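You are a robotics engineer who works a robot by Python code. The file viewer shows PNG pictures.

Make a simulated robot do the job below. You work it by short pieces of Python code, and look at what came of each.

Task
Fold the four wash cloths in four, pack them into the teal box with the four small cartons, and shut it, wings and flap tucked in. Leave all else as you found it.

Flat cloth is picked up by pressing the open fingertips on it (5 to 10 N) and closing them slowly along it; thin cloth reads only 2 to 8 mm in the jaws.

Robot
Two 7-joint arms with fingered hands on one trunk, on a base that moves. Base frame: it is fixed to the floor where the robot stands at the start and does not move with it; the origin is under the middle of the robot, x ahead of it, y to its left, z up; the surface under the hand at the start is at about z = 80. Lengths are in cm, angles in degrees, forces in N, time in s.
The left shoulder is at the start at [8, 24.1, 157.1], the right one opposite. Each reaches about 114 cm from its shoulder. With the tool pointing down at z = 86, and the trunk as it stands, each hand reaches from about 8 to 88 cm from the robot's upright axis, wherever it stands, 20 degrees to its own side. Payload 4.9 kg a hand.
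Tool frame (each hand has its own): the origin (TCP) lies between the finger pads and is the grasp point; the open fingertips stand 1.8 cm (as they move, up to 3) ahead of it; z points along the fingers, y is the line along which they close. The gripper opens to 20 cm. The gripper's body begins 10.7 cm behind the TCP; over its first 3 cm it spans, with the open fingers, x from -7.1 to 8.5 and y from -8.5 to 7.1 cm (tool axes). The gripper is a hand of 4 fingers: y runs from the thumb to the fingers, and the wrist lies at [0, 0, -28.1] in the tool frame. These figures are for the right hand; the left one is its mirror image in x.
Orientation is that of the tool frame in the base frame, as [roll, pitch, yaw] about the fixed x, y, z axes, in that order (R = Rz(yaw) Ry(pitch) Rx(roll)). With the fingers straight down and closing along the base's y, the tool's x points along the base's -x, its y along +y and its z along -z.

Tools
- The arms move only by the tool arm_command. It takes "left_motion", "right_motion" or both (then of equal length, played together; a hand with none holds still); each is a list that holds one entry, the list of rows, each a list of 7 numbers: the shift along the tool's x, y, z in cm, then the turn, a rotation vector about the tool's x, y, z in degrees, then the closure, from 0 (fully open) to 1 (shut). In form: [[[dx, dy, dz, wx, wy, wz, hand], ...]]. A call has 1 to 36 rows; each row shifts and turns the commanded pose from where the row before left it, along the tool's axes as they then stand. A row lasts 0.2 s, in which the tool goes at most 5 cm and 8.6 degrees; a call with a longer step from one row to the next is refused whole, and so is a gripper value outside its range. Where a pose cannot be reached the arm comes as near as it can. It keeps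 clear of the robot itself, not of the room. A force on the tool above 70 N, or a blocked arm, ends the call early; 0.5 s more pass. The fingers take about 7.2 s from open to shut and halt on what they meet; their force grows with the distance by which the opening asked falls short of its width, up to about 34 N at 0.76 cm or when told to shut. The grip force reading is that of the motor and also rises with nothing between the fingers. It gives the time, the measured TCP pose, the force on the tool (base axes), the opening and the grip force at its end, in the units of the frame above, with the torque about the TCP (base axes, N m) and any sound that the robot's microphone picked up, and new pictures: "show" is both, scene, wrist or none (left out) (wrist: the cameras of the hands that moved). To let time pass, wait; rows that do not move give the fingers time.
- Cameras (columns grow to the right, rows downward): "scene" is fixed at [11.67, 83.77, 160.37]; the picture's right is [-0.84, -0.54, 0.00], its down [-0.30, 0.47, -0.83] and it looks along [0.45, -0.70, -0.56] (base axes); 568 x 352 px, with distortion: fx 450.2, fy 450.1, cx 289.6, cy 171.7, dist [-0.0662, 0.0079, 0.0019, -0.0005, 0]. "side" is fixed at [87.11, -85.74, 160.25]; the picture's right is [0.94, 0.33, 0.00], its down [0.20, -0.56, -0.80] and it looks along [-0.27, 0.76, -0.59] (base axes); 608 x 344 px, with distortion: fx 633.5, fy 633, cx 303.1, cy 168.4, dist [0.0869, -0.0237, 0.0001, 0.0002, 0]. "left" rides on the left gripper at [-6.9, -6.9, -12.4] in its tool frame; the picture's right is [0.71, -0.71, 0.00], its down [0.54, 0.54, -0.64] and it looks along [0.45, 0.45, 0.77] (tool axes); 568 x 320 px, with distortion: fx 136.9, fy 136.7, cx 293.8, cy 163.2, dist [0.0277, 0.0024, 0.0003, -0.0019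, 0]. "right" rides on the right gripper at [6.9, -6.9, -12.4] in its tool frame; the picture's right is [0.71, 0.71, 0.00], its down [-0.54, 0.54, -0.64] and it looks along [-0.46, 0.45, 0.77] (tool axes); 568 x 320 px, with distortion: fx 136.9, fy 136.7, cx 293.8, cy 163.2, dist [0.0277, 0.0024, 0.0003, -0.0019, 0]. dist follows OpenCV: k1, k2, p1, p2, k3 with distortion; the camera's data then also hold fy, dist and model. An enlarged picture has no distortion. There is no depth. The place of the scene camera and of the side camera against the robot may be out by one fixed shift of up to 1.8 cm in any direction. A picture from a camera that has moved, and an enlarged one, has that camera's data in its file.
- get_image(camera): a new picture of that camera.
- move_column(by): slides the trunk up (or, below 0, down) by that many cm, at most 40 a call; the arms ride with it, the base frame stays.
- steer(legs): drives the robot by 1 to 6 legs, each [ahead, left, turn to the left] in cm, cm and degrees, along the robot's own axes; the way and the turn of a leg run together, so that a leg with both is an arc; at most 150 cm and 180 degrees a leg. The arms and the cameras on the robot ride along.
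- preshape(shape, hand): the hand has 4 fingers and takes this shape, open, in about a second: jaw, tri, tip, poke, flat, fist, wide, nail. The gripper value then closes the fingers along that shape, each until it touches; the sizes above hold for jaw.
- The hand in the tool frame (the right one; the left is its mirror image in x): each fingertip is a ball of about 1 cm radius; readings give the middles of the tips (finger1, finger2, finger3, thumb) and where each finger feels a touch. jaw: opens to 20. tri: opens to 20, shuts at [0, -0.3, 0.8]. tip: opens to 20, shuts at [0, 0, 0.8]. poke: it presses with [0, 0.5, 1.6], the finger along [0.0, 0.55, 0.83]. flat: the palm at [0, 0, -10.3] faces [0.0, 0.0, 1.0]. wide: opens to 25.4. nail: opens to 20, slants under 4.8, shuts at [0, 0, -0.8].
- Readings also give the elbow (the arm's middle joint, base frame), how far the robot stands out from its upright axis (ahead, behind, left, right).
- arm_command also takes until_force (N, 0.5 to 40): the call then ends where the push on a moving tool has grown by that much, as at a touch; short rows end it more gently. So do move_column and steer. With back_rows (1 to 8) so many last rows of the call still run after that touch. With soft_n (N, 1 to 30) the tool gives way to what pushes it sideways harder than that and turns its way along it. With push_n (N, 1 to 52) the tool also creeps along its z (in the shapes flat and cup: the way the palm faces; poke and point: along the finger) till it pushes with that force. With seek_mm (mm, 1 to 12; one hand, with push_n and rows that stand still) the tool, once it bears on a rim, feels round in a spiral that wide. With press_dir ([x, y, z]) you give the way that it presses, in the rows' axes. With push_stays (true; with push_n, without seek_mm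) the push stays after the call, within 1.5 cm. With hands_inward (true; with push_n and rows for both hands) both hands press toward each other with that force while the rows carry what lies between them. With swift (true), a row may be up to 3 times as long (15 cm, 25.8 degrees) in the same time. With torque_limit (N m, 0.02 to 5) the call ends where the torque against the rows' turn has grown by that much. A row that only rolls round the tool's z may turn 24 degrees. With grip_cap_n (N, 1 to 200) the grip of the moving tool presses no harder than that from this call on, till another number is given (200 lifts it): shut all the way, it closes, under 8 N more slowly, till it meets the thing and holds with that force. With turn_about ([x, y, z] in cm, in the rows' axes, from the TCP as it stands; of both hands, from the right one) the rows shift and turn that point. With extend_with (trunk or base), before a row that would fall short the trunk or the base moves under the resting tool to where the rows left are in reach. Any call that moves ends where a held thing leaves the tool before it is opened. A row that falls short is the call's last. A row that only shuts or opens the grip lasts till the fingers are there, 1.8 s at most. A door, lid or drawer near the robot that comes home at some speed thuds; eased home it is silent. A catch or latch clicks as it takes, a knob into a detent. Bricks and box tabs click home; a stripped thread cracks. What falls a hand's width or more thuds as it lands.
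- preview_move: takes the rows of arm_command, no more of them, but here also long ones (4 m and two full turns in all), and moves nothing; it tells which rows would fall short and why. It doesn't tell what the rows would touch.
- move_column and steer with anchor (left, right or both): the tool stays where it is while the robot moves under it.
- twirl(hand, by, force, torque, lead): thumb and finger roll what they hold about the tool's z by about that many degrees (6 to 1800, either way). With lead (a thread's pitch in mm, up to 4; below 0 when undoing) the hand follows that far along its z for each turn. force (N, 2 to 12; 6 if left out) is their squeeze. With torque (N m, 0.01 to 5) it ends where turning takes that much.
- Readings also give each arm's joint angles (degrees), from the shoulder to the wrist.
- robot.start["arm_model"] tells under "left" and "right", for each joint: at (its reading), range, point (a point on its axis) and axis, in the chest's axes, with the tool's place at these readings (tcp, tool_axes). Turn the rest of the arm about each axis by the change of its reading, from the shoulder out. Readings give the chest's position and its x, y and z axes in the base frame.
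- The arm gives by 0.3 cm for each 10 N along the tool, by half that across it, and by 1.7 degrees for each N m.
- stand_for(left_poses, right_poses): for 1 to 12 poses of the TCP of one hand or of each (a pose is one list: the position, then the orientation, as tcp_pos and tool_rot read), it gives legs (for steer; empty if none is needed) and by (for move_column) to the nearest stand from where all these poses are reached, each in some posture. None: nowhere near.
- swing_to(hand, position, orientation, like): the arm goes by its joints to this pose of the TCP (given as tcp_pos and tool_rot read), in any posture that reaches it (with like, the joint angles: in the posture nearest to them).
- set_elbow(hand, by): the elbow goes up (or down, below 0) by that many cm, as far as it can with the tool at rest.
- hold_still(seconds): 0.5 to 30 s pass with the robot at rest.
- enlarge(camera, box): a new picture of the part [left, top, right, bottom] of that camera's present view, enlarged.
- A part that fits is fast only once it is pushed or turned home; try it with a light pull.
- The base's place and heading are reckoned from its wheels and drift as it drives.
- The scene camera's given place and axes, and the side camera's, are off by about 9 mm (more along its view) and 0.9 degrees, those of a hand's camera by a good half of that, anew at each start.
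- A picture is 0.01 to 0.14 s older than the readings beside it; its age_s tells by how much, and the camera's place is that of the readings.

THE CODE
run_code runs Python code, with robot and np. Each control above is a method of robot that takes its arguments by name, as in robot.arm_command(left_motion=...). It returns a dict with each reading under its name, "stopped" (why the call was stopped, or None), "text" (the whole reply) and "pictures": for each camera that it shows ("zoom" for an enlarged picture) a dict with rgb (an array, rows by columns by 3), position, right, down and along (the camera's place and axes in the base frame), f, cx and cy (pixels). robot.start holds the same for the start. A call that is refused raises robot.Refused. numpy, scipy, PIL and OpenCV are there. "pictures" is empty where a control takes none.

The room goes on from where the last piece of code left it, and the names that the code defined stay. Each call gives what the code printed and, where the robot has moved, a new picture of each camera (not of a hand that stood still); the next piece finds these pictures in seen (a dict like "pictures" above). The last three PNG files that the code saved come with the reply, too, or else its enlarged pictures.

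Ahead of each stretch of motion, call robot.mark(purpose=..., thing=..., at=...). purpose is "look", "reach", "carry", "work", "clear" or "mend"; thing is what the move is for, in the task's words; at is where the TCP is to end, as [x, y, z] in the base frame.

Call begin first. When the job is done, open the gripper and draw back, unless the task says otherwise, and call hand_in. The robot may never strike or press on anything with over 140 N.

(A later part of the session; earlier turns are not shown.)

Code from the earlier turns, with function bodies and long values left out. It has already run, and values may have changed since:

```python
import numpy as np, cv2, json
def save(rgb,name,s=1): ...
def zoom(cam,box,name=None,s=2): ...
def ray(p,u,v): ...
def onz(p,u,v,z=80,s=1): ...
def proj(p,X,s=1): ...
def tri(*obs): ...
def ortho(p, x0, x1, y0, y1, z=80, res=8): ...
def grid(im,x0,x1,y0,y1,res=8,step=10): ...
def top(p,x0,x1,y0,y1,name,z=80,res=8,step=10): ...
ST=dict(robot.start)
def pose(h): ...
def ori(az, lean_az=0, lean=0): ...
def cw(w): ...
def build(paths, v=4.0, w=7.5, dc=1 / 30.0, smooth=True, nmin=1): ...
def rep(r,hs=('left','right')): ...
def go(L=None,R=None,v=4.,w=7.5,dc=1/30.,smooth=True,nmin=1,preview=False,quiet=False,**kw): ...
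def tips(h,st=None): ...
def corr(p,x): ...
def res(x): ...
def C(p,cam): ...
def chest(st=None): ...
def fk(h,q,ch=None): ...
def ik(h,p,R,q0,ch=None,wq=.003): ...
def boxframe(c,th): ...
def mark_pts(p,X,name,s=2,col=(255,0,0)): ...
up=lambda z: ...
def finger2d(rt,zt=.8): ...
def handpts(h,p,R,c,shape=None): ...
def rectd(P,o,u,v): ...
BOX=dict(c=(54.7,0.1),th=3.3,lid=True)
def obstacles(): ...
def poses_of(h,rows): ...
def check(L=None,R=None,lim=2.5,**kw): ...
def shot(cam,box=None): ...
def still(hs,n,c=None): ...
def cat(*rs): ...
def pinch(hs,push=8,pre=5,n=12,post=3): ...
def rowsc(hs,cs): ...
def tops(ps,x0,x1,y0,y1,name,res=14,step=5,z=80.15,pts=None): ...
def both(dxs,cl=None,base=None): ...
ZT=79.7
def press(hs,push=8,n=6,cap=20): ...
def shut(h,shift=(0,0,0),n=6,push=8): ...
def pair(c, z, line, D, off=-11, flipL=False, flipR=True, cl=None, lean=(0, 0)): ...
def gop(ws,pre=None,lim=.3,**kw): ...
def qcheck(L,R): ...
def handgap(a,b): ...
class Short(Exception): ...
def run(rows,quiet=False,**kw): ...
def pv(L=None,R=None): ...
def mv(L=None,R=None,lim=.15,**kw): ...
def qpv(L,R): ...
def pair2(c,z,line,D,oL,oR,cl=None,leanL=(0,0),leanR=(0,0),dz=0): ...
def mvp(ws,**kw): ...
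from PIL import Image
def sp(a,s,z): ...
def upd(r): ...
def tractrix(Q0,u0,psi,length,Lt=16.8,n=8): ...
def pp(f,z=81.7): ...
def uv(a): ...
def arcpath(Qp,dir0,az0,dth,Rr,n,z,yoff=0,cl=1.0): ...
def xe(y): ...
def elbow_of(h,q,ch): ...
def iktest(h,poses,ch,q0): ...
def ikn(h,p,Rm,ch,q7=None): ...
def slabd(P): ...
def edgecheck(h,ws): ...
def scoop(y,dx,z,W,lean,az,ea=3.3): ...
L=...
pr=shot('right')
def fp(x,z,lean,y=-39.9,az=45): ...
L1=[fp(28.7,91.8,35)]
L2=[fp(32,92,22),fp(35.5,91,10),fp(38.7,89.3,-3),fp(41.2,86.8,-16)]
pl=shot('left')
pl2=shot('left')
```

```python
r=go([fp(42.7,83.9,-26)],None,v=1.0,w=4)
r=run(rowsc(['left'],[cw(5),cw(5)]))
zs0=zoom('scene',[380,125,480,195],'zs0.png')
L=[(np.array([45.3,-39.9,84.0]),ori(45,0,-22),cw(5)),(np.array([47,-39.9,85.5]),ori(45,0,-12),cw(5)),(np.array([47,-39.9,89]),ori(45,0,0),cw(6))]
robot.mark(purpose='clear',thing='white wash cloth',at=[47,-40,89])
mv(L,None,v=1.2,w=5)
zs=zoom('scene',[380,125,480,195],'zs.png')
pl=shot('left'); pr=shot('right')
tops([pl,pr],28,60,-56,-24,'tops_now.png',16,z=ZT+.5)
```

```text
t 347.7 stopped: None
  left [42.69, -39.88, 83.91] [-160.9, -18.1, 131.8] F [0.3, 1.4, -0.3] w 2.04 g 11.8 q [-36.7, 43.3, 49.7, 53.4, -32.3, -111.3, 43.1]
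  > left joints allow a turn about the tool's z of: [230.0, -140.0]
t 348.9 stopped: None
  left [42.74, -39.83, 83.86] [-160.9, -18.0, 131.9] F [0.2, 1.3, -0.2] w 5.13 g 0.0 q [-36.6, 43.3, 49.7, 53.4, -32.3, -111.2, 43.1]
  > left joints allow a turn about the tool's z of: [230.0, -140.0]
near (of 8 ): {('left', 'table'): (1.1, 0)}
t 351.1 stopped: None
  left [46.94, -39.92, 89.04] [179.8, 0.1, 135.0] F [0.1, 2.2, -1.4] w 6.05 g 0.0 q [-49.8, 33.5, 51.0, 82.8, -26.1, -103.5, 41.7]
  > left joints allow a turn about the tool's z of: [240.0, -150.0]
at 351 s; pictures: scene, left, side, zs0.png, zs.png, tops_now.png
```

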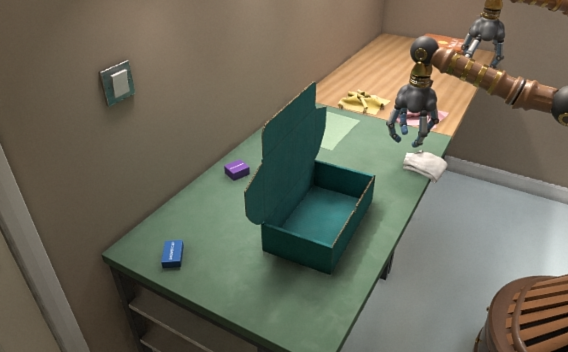

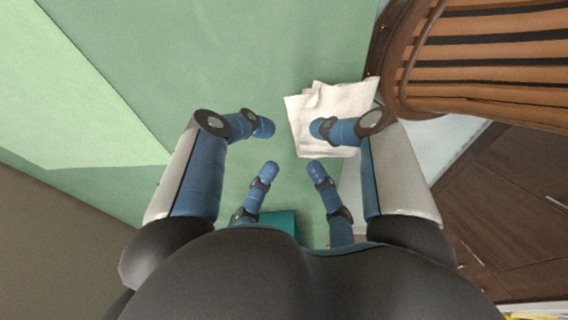

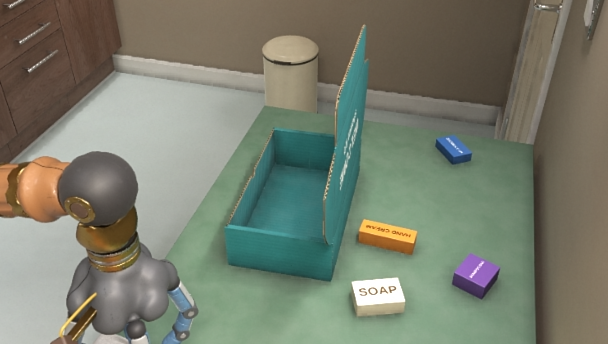

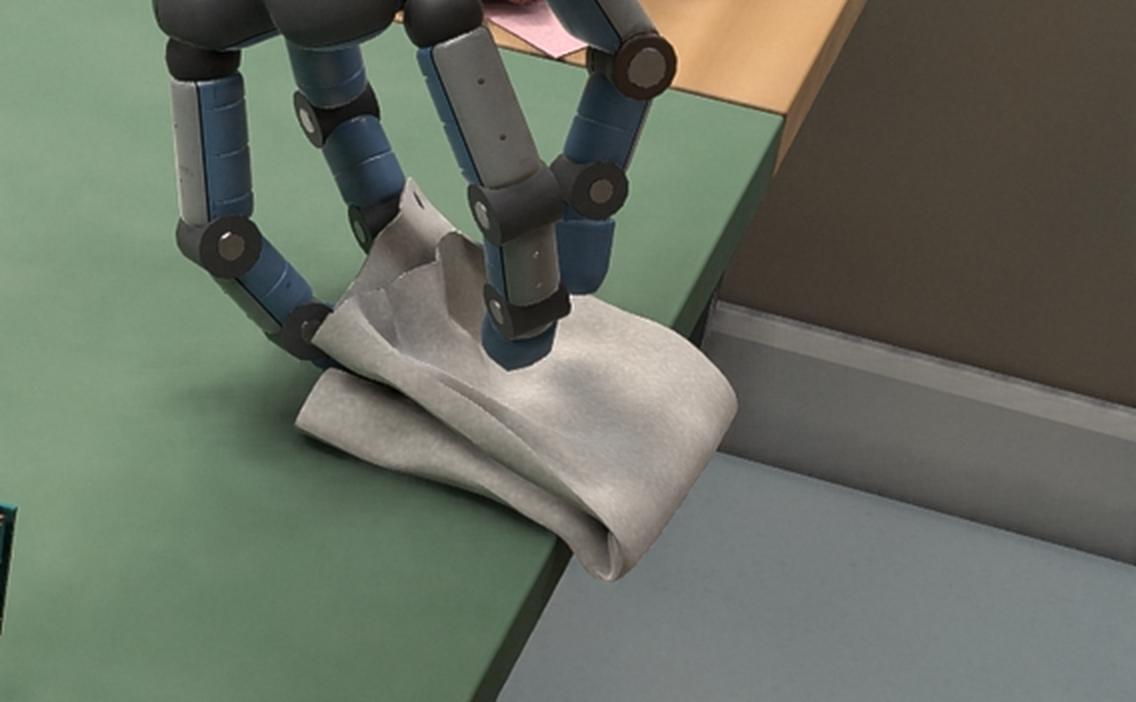

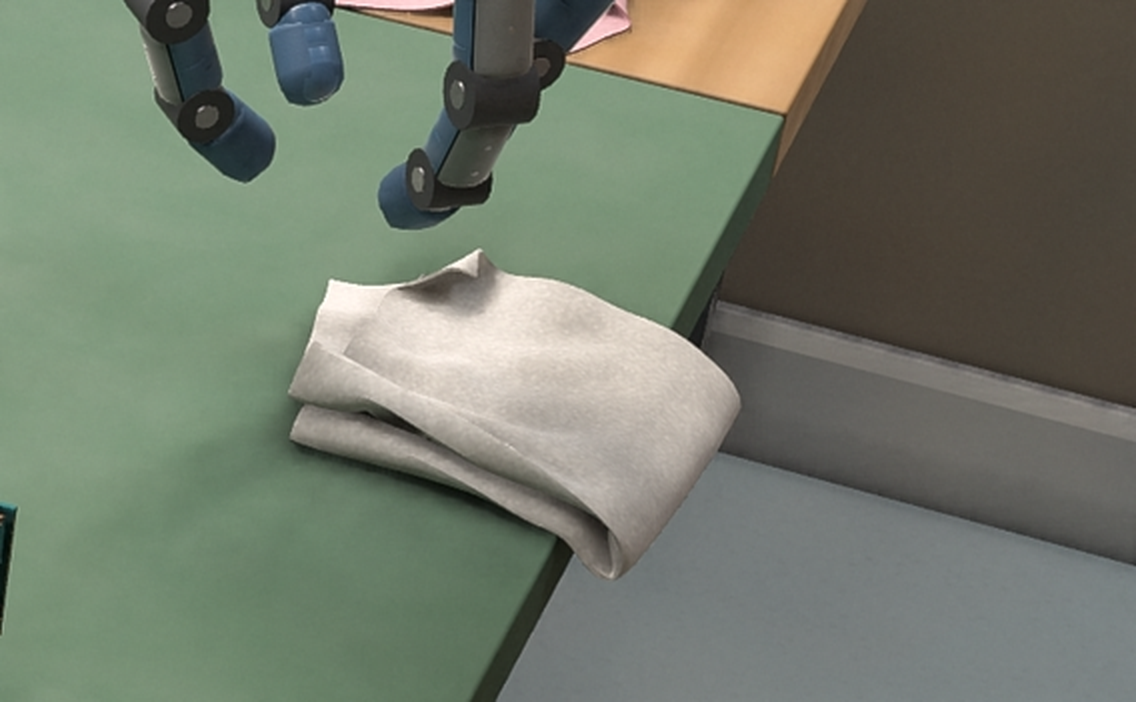

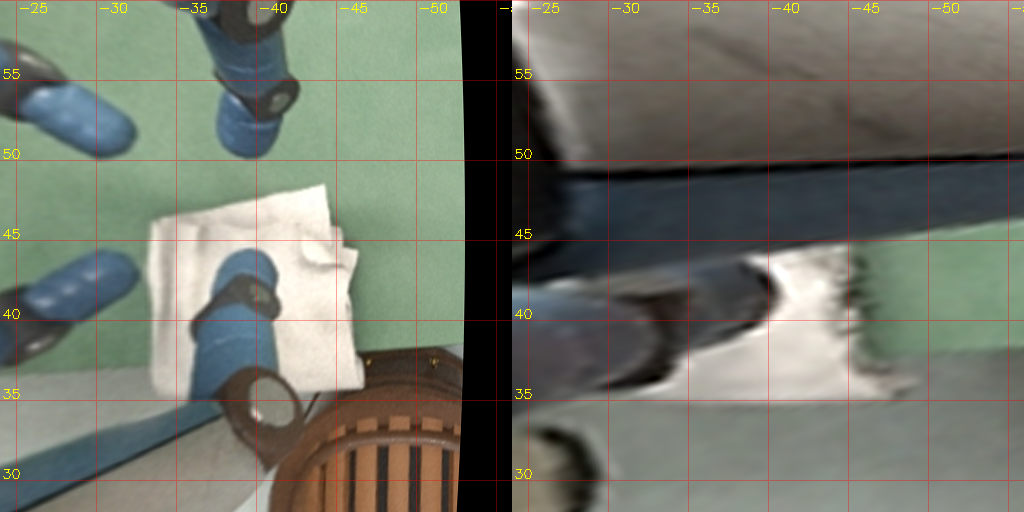

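```python
y0=-39.9
L=[(np.array([38,-39.9,91]),ori(46,3,22),cw(8)),(np.array([30.5,-39.9,86]),ori(48,3,52),cw(9)),scoop(y0,-6,77.6,9,68,48.3),scoop(y0,-1.45,77.4,9,68,48.3)]
L2=[scoop(y0,-1.45,80.0,7,66,48.3),scoop(y0,-1.2,81.6,5.5,60,48.3),scoop(y0,0.7,81.7,4.5,56,48.3)]
print(edgecheck('left',L+L2)); assert pv(L+L2,None)
robot.mark(purpose='reach',thing='white wash cloth',at=list(L2[-1][0]))
r=go(L,None,v=3.0,w=8)
zl=zoom('left',[190,40,410,200],'zl.png')
r=go(L2,None,v=1.0)
zl2=zoom('left',[190,40,410,200],'zl2.png')
zs=zoom('scene',[400,140,470,190],'zs.png')
```

```text
[(8.2, [35.1, -43.5, 88.9]), (7.9, [28.5, -36.1, 82.4]), (4.7, [34.1, -36.2, 84.8]), (0.4, [35.7, -36.1, 77.4]), (0.4, [35.8, -36.8, 80.0]), (0.9, [36.1, -37.3, 81.6]), (0.5, [36.3, -36.7, 81.7])]
t 354.1 stopped: None
  left [36.49, -40.01, 81.28] [120.1, 41.0, 114.0] F [0.6, 0.3, -1.4] w 9.01 g 0.2 q [-77.3, -19.0, 25.8, 96.7, -61.8, -52.9, 131.5]
  > left_touch: [-, -, [5.43, 0.43, 1.89], -]
  > left joints allow a turn about the tool's z of: [310.0, -40.0]
t 356.4 stopped: None
  left [38.88, -39.81, 84.1] [133.7, 35.9, 122.5] F [1.9, 2.8, -1.3] w 4.15 g 4.9 q [-76.9, -16.4, 33.1, 105.2, -38.3, -56.9, 107.1]
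  > left joints allow a turn about the tool's z of: [290.0, -70.0]
at 357 s; pictures: scene, left, side, zl.png, zl2.png, zs.png
```

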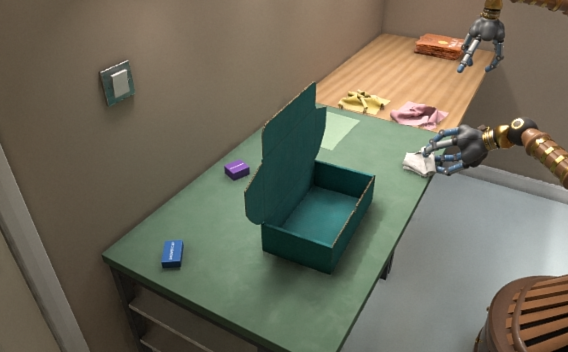

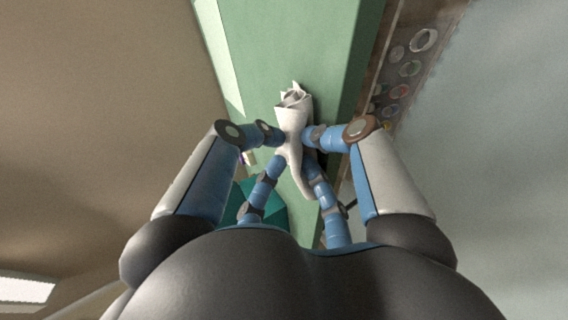

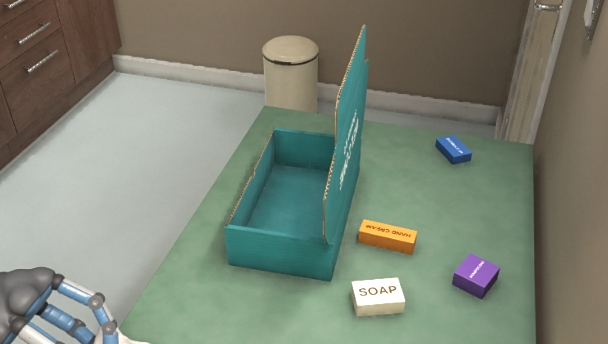

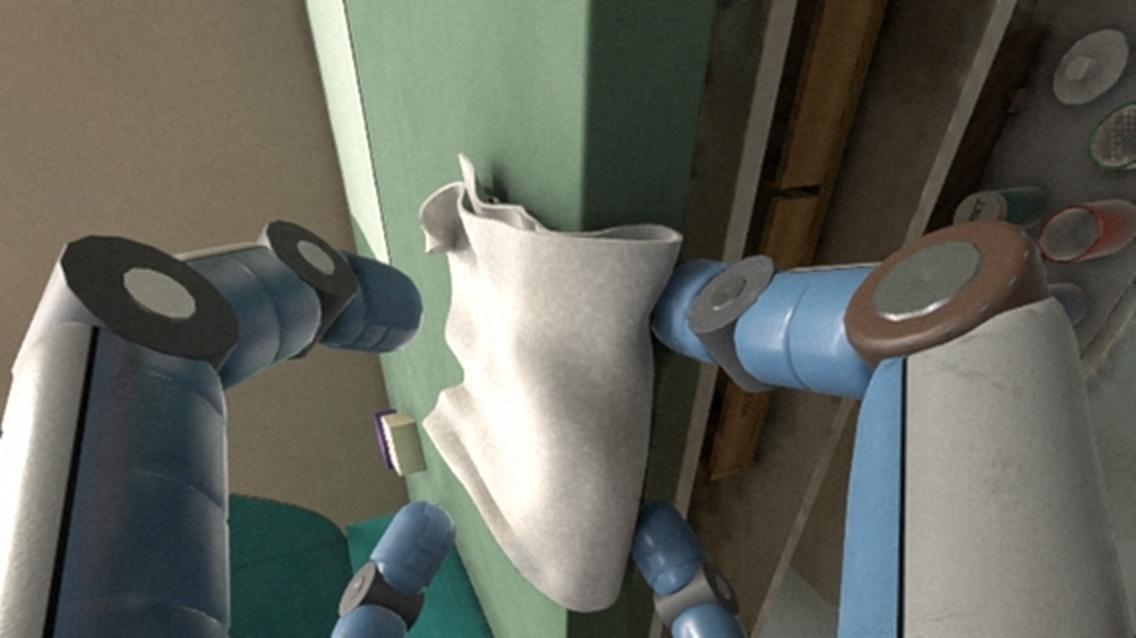

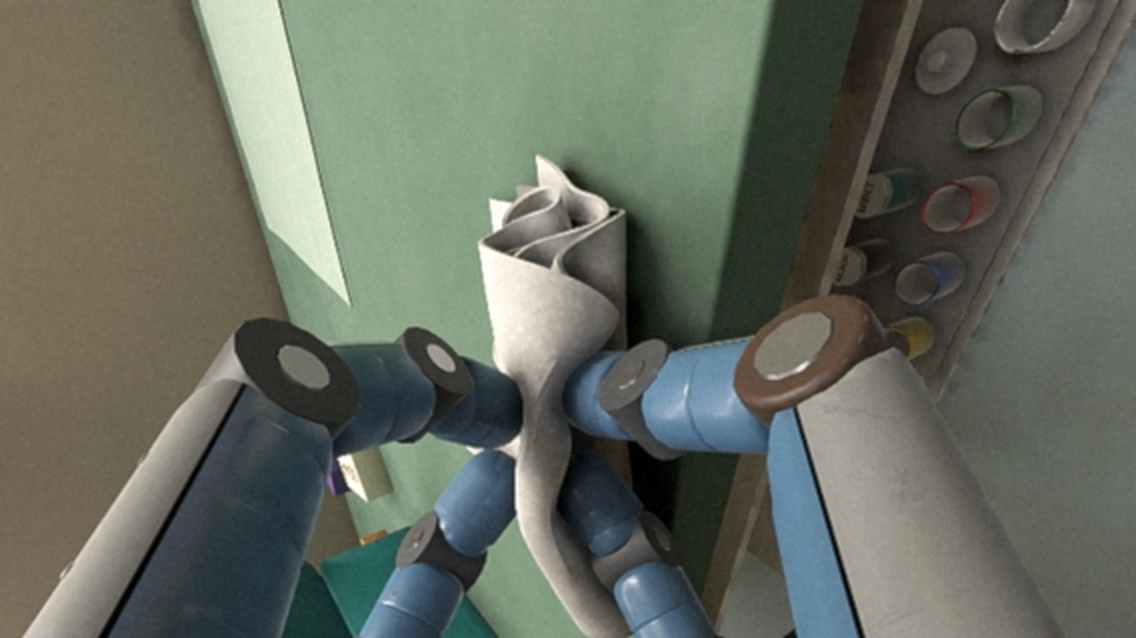

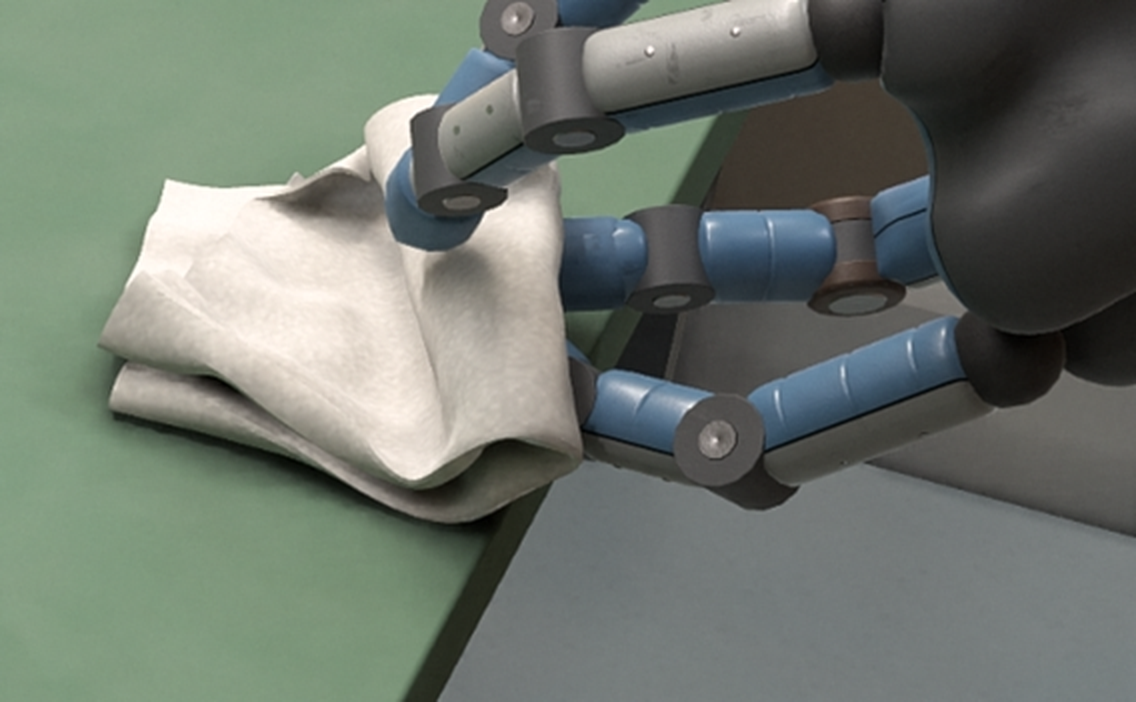

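```python
r=run(rowsc(['left'],[1.0,1.0]),grip_cap_n=12)
print(ST['left_fingertips'])
zl=zoom('left',[220,70,380,200],'zl.png')
robot.mark(purpose='carry',thing='white wash cloth',at=[54.7,4,84])
L=[(np.array([38.6,-39.8,88]),ori(48,3,42),1.0),(np.array([40,-39.8,93]),ori(48,3,25),1.0),(np.array([42,-39.8,96]),ori(48,3,12),1.0)]
mv(L,None,v=1.8,w=6)
print(ST['left_fingertips'])
zs=zoom('scene',[385,110,465,180],'zs.png')
zl2=zoom('left',[220,70,380,200],'zl2.png')
```

```text
t 357.9 stopped: None
  left [38.89, -39.8, 84.08] [133.7, 35.9, 122.5] F [1.9, 2.9, -1.7] w 3.37 g 6.1 q [-76.9, -16.4, 33.2, 105.2, -38.3, -57.0, 107.1]
  > left joints allow a turn about the tool's z of: [290.0, -70.0]
[[-1.93, -0.05, 0.55], [0.0, 1.89, 0.5], [2.01, -0.02, 0.46], [0.01, -2.33, 0.55]]
near (of 12 ): {('left', 'table'): (1.8, 0)}
t 360.2 stopped: None
  left [41.97, -39.79, 95.95] [171.4, 8.5, 137.1] F [1.5, 1.2, -2.2] w 1.94 g 5.3 q [-60.2, 22.2, 49.9, 106.5, -20.4, -107.5, 49.4]
  > left joints allow a turn about the tool's z of: [240.0, -170.0]
[[-1.2, 0.12, 0.52], [-0.05, 1.25, 0.62], [1.4, -0.23, 0.46], [0.02, -1.59, 0.59]]
at 361 s; pictures: scene, left, side, zl.png, zs.png, zl2.png
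```

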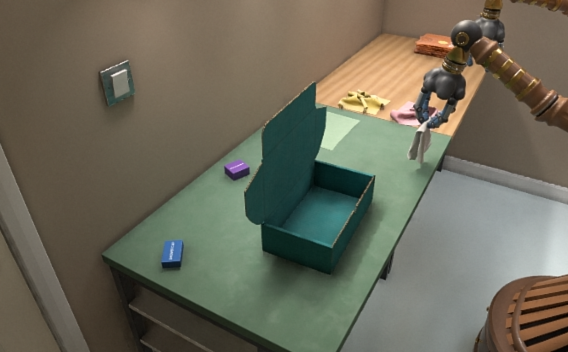

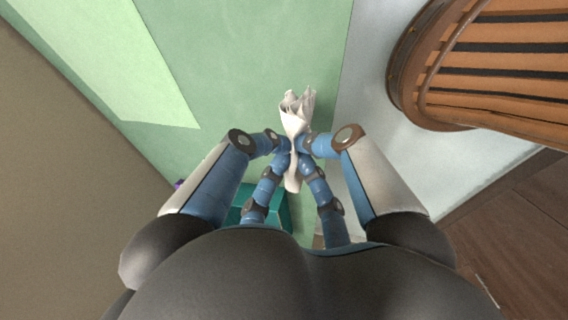

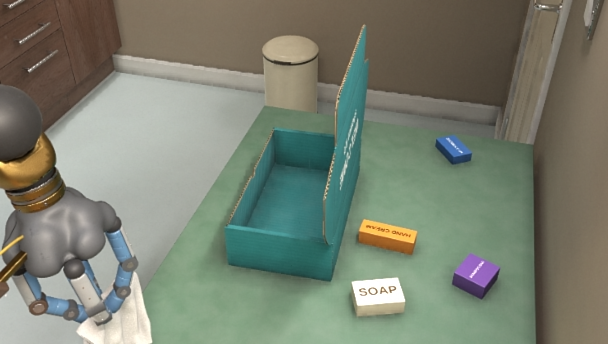

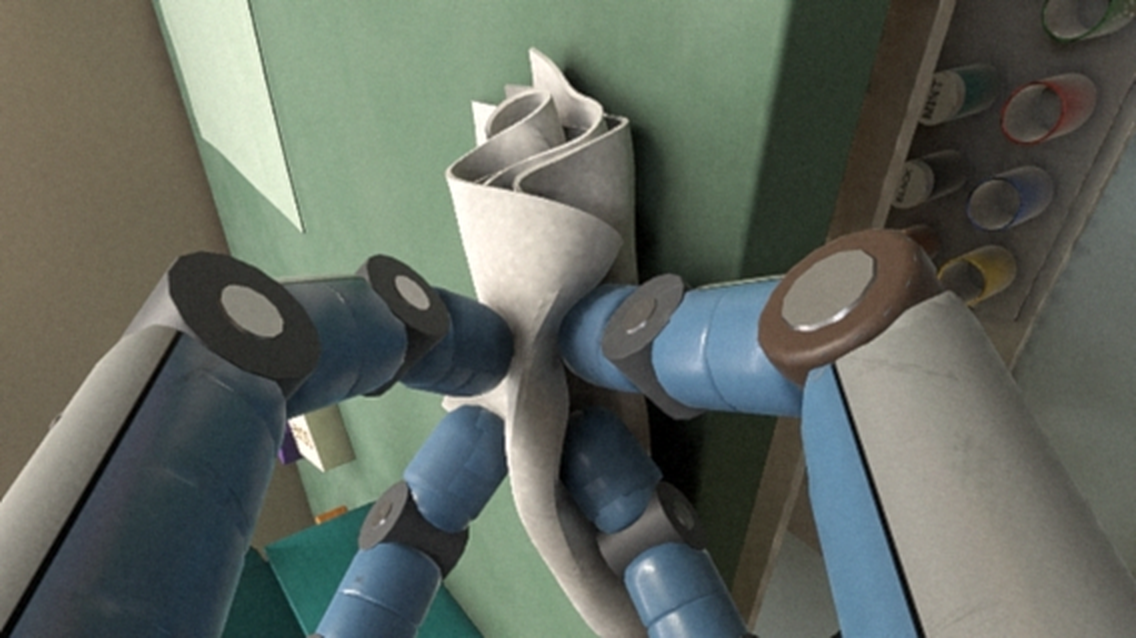

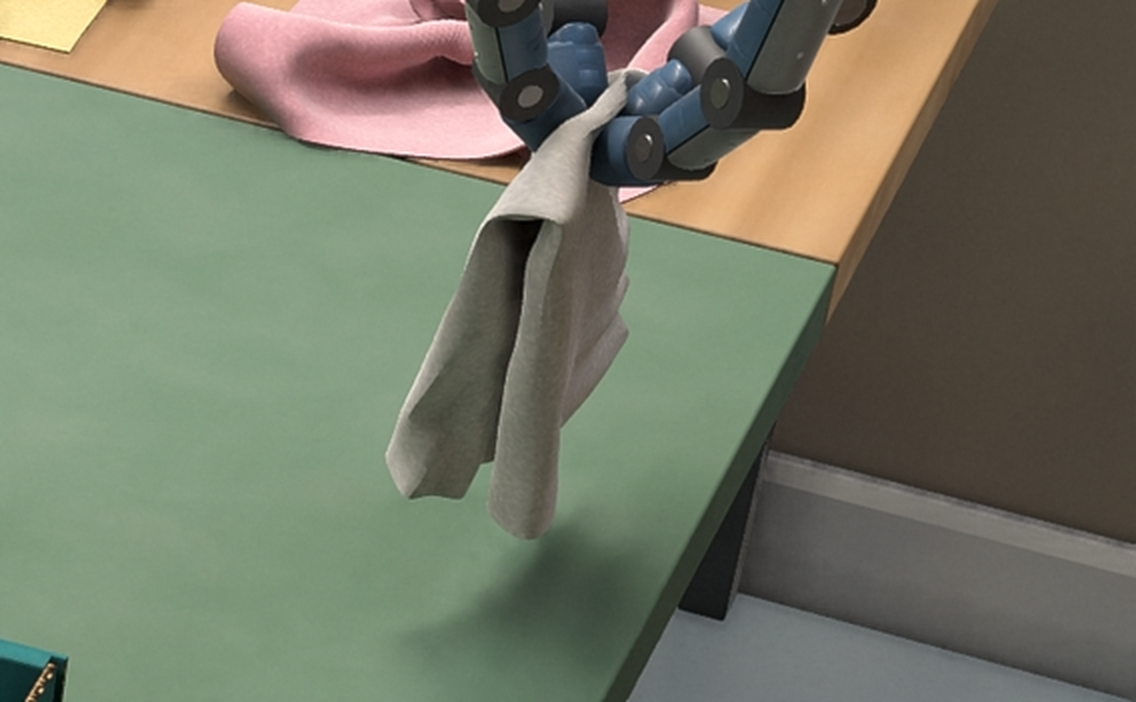

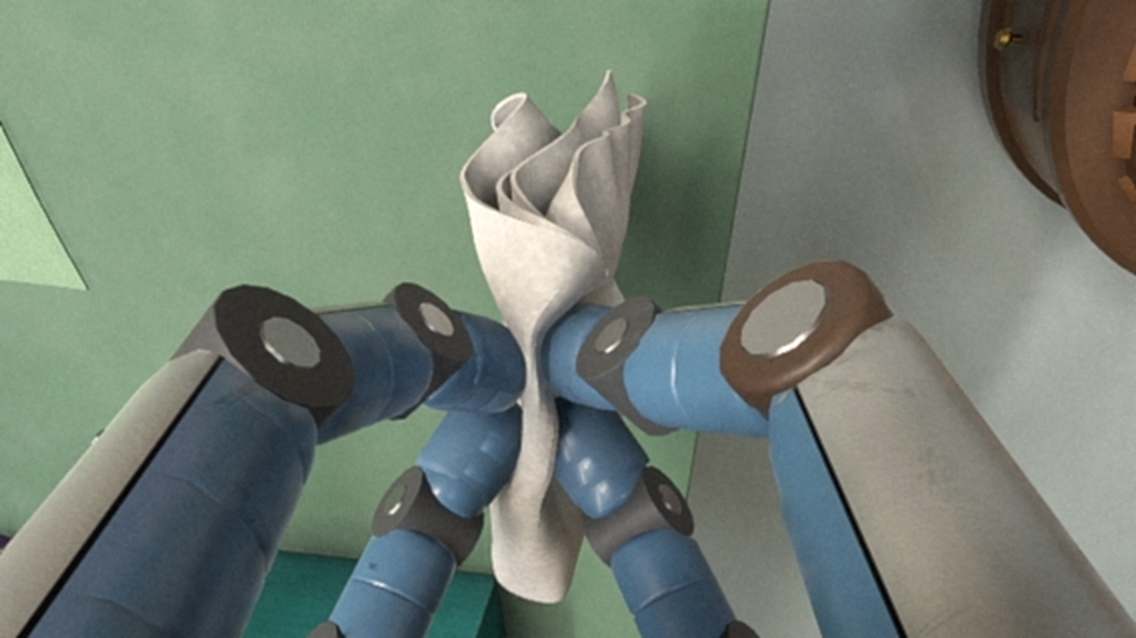

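```python
def BX(u,v,z):
    c=np.array(BOX['c']); t=BOX['th']; p=c+u*uv(t)+v*uv(t+90); return np.array([p[0],p[1],z])
AZB=3.3-45
L=[(np.array([46,-30,103]),ori(10,3,5),1.0),(BX(-1.5,-17,105),ori(-28),1.0),(BX(-1,-11,104),ori(AZB),1.0)]
lay=[(BX(-0.5,-11.5,93),ori(AZB),1.0),(BX(-0.5,-9,91),ori(AZB,-86.7,8),1.0),(BX(-0.5,-5,87),ori(AZB,-86.7,20),1.0),(BX(-0.5,-1.3,83.2),ori(AZB,-86.7,30),1.0)]
print(check(L+lay,None), pv(L+lay,None))
mv(L,None,v=3,w=7)
pl=shot('left'); Image.fromarray(pl['rgb']).resize((1136,640),Image.LANCZOS).save('left_now.png')
tops([pl],40,70,-22,22,'tops_now.png',16,z=ZT+9)
zs=zoom('scene',[270,110,410,240],'zs.png')
```

```text
near (of 37 ): {('left', 'front'): (1.7, 34), ('left', 'wings'): (2.2, 28), ('left', 'table'): (1.1, 36)}
1.1 True
near (of 24 ): {}
t 365.8 stopped: None
  left [54.26, -10.86, 104.11] [-179.9, -0.3, 48.4] F [0.7, -1.0, -0.6] w 1.6 g 5.0 q [-26.5, 56.2, 64.2, 81.6, -51.0, -105.7, -83.4]
  > left joints allow a turn about the tool's z of: [100.0, -260.0]
at 367 s; pictures: scene, left, side, left_now.png, tops_now.png, zs.png
```

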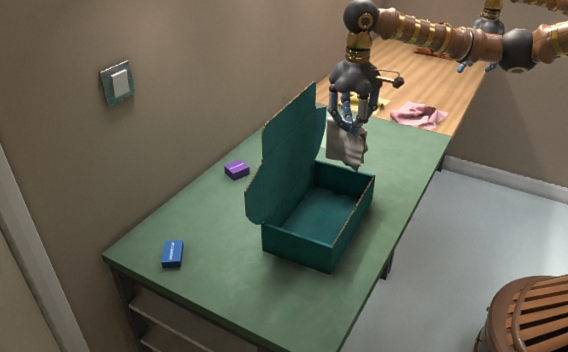

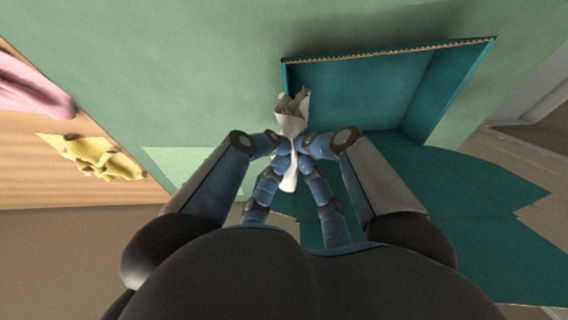

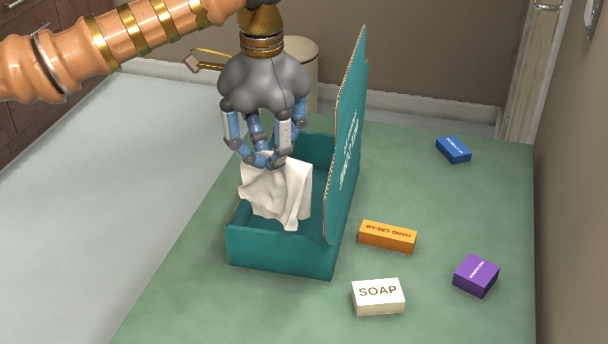

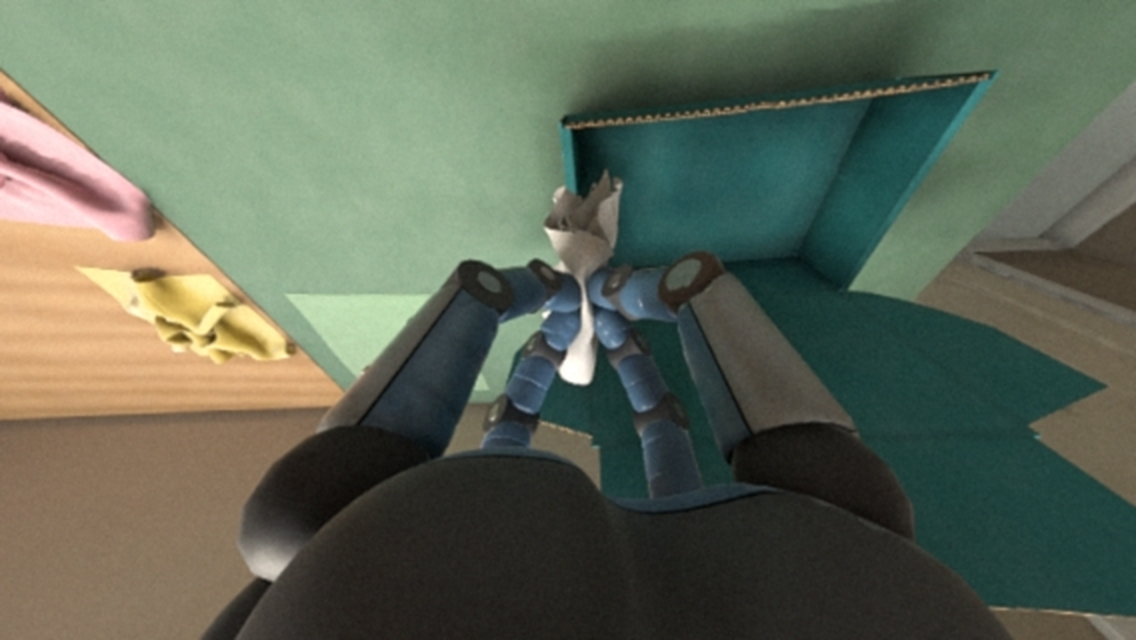

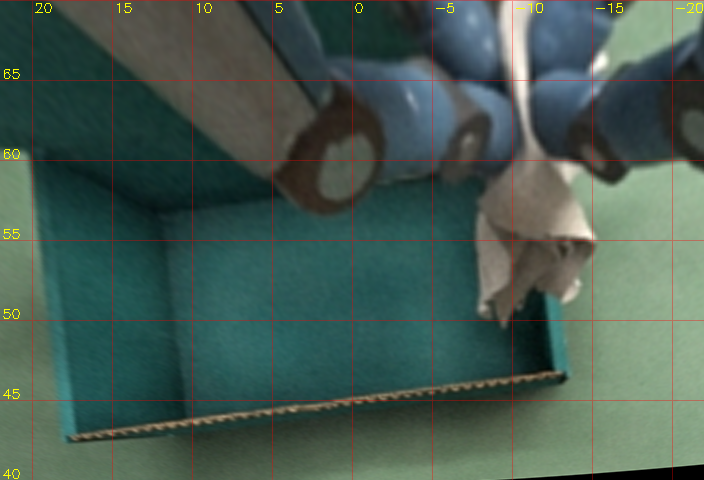

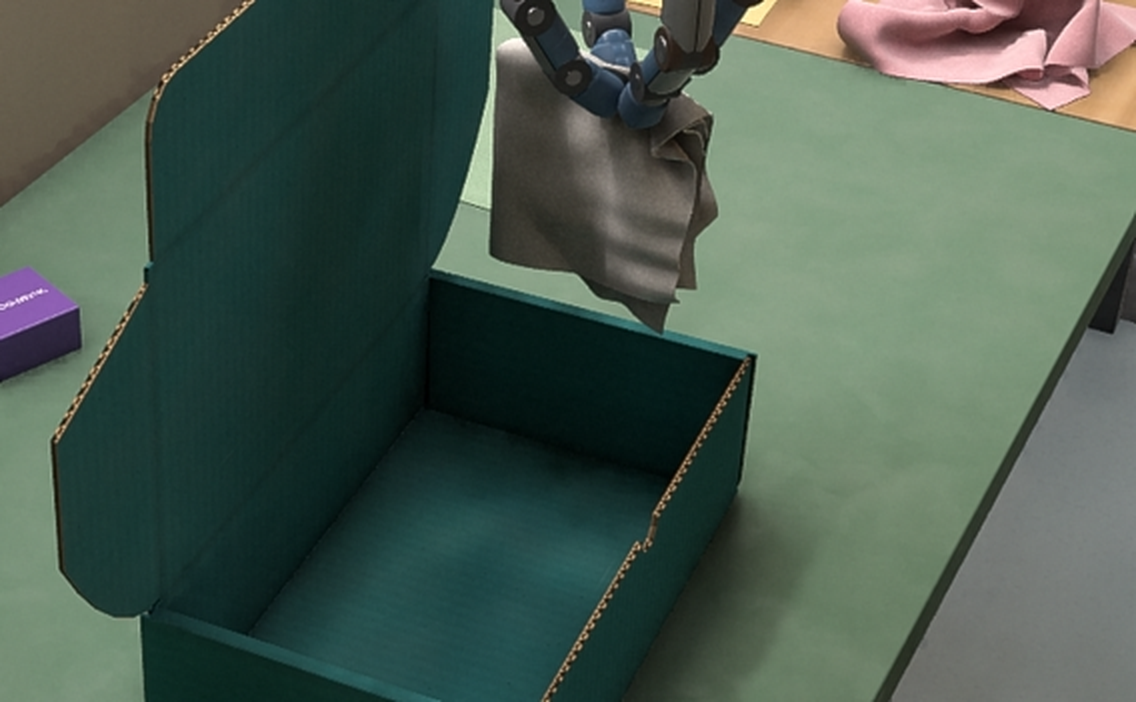

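```python
zd=zoom('side',[200,90,400,300],'zd.png')
zl=zoom('left',[260,20,520,166],'zl.png')
zs=zoom('scene',[235,150,395,280],'zs.png')
print(zd['rgb'].shape, zs['rgb'].shape)
```

```text
(346, 608, 3) (351, 568, 3)
at 367 s; pictures: zd.png, zl.png, zs.png
```

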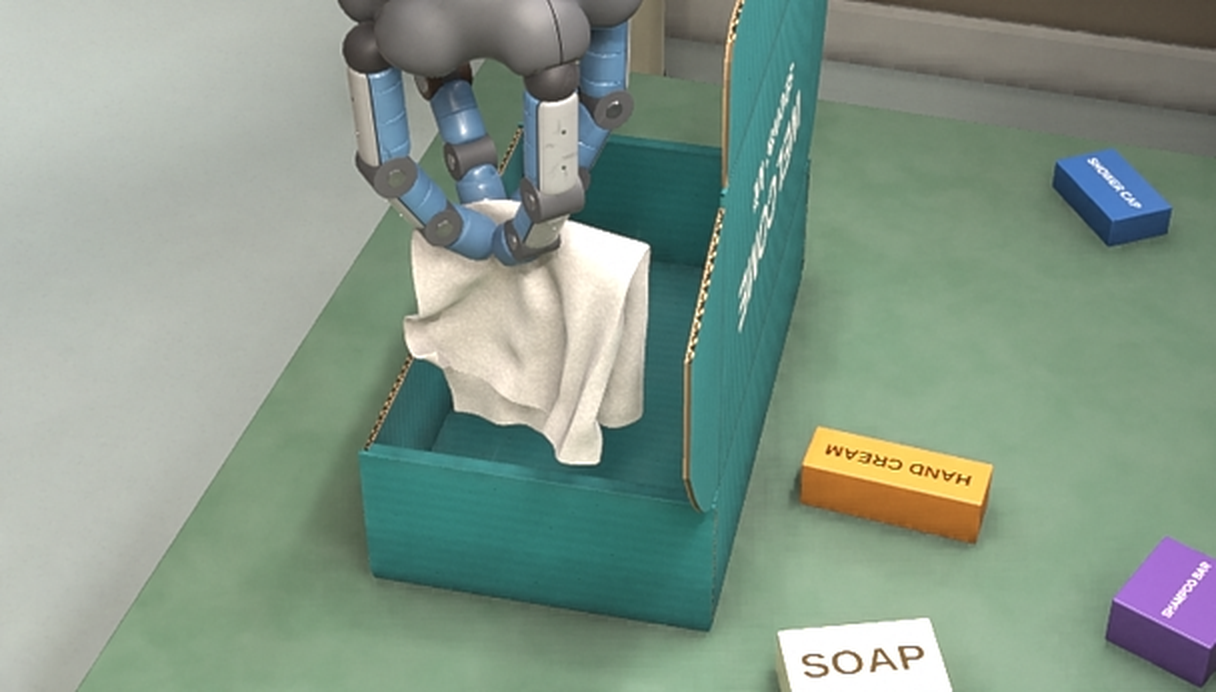

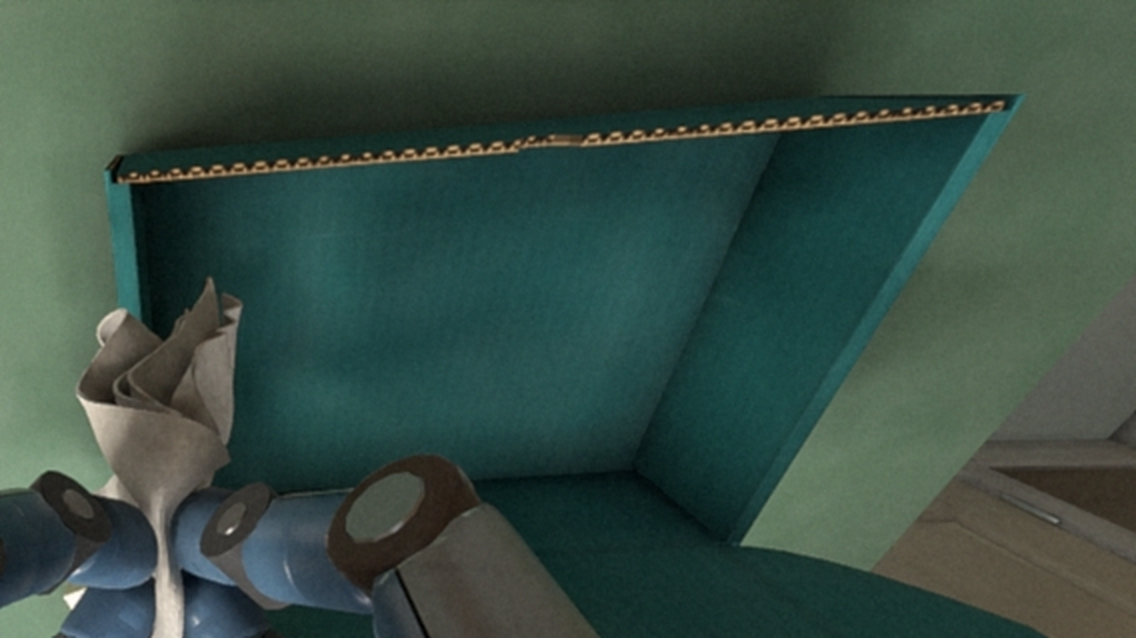

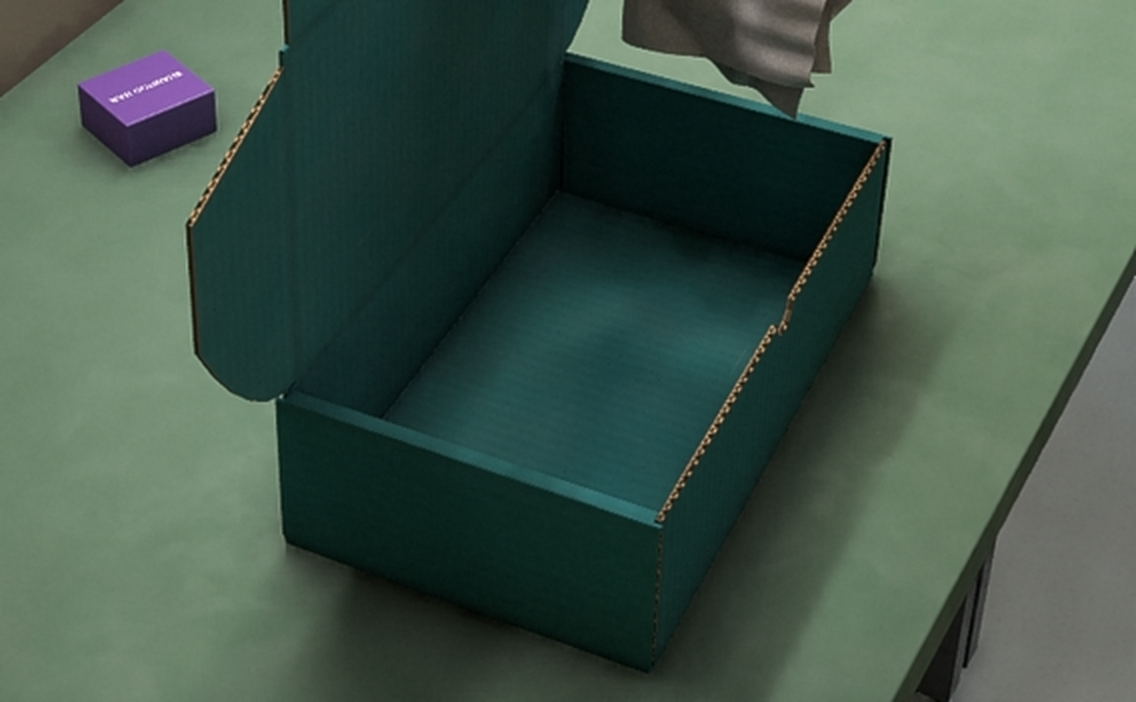

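```python
cs=C(zs,'scene'); cd=C(zd,'side')
pts={'FR':dict(l=(105,171),s=(890,137),d=(360,452)),'FL':dict(l=(1023,95),s=(657,526),d=(520,124)),'BL':dict(l=(740,545),s=(277,399)),'BR':dict(s=(566,52),d=(714,512)),
 'floorBL':dict(l=(636,470)),'botFR':dict(s=(873,275),d=(374,577)),'botBR':dict(d=(710,630)),'botFL':dict(s=(650,672)),'botBL':dict(s=(285,541))}
cams=dict(l=zl,s=cs,d=cd)
for nm,o in pts.items():
    zz=88.8 if nm in('FR','FL','BL','BR') else (80.1 if nm=='floorBL' else 79.8)
    print(nm,{k:np.round(onz(cams[k],*v,zz,2),1).tolist() for k,v in o.items()}, np.round(tri(*[(cams[k],*v,2) for k,v in o.items()])[0],1) if len(o)>1 else '')
T=tips('left'); print(np.round(T,1)); print([np.round(proj(cd,t,2)) for t in T])
```

```text
FR {'l': [46.5, -13.5, 88.8], 's': [47.5, -14.2, 88.8], 'd': [47.4, -13.7, 88.8]} [ 47.  -13.6  89. ]
FL {'l': [42.3, 17.9, 88.8], 's': [43.8, 17.5, 88.8], 'd': [43.6, 18.0, 88.8]} [43.2 17.8 89. ]
BL {'l': [60.4, 20.3, 88.8], 's': [62.0, 19.7, 88.8]} [60.9 20.3 89.2]
BR {'s': [65.7, -12.1, 88.8], 'd': [65.6, -11.8, 88.8]} [ 65.6 -11.9  88.9]
floorBL {'l': [60.4, 19.8, 80.1]} 
botFR {'s': [47.4, -14.2, 79.8], 'd': [47.4, -13.5, 79.8]} [ 47.4 -13.8  80.1]
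botBR {'d': [65.5, -11.1, 79.8]} 
botFL {'s': [43.8, 17.2, 79.8]} 
botBL {'s': [62.1, 19.5, 79.8]} 
[[ 53.6 -11.8 103.6]
 [ 55.2 -11.8 103.5]
 [ 54.8  -9.8 103.7]
 [ 53.2 -10.  103.6]]
[array([[479., 218.]]), array([[510., 226.]]), array([[517., 199.]]), array([[484., 196.]])]
at 367 s; pictures: none, as the robot has not moved
```

```python
BOX['c']=(54.2,3.2); BOX['th']=7.0
AZB=7-45
def lp(v,z,lean,u=-0.5,la=-83,az=AZB,cl=1.0): return (BX(u,v,z),ori(az,la,lean),cl)
lay=[lp(-10.8,101,0),lp(-10.8,94.5,0),lp(-10.5,92.5,3),lp(-8.3,91.2,10),lp(-5,88,20),lp(-2.2,85,28),lp(-0.4,83.2,32)]
mv(lay[:2],None,v=2.5)
mv(lay[2:],None,v=1.2,w=4)
zs=zoom('scene',[260,140,390,240],'zs.png')
zl=zoom('left',[170,20,430,200],'zl.png')
```

```text
near (of 7 ): {('left', 'wings'): (2.2, 2)}
t 368.6 stopped: None
  left [55.03, -7.61, 94.45] [-180.0, 0.1, 52.1] F [-1.4, 2.9, 0.5] w 1.43 g 5.1 q [-21.9, 52.9, 67.1, 71.8, -47.3, -96.0, -78.1]
  > left joints allow a turn about the tool's z of: [110.0, -260.0]
near (of 10 ): {('left', 'front'): (1.7, 6), ('left', 'wings'): (2.2, 0), ('left', 'table'): (1.1, 9)}
['left hand would fall short: row 5 (row 5: the arm is stretched; short by 0.5 cm and 1.0 degrees; the last pose is in reach with the trunk moved by -5.0 cm; with extend_with the robot looks for a place from which the rows are in reach)']
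Traceback (most recent call last):
  File "code117", line 6, in <module>
    mv(lay[2:],None,v=1.2,w=4)
    ~~^^^^^^^^^^^^^^^^^^^^^^^^
  File "code59", line 23, in mv
    if a<lim or not b: raise Short('not run')
                       ^^^^^^^^^^^^^^^^^^^^^^
Short: not run
at 369 s; pictures: scene, left, side
```

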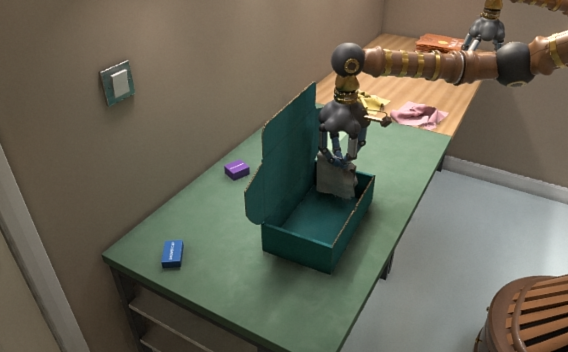

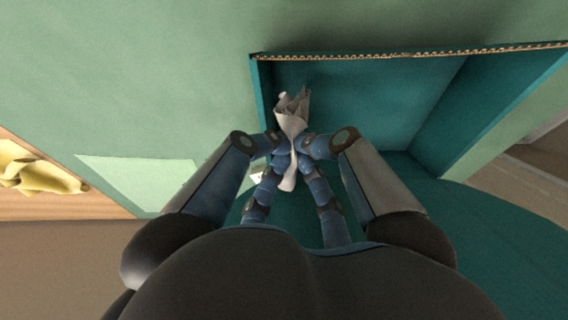

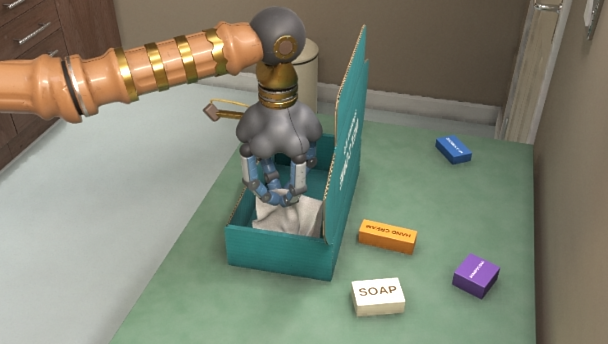

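```python
r=robot.move_column(by=-6,anchor='both'); upd(r); rep(r,['left'])
mv(lay[2:],None,v=1.2,w=4)
zs=zoom('scene',[260,140,390,240],'zs.png')
zl=zoom('left',[170,20,430,200],'zl.png')
```

```text
t 370.7 stopped: None
  left [55.02, -7.64, 94.51] [179.9, 0.1, 52.1] F [0.6, 3.4, -0.8] w 1.39 g 5.3 q [-22.6, 55.9, 65.9, 76.1, -50.1, -101.1, -80.3]
near (of 10 ): {('left', 'front'): (1.7, 6), ('left', 'wings'): (2.2, 0), ('left', 'table'): (1.1, 9)}
t 374.9 stopped: None
  left [53.72, 2.7, 83.07] [156.2, 22.0, 47.4] F [1.1, 2.1, 0.5] w 1.39 g 5.8 q [11.3, 59.7, 74.0, 37.9, -35.5, -97.5, -88.8]
  > left joints allow a turn about the tool's z of: [90.0, -260.0]
at 375 s; pictures: scene, left, side, zs.png, zl.png
```

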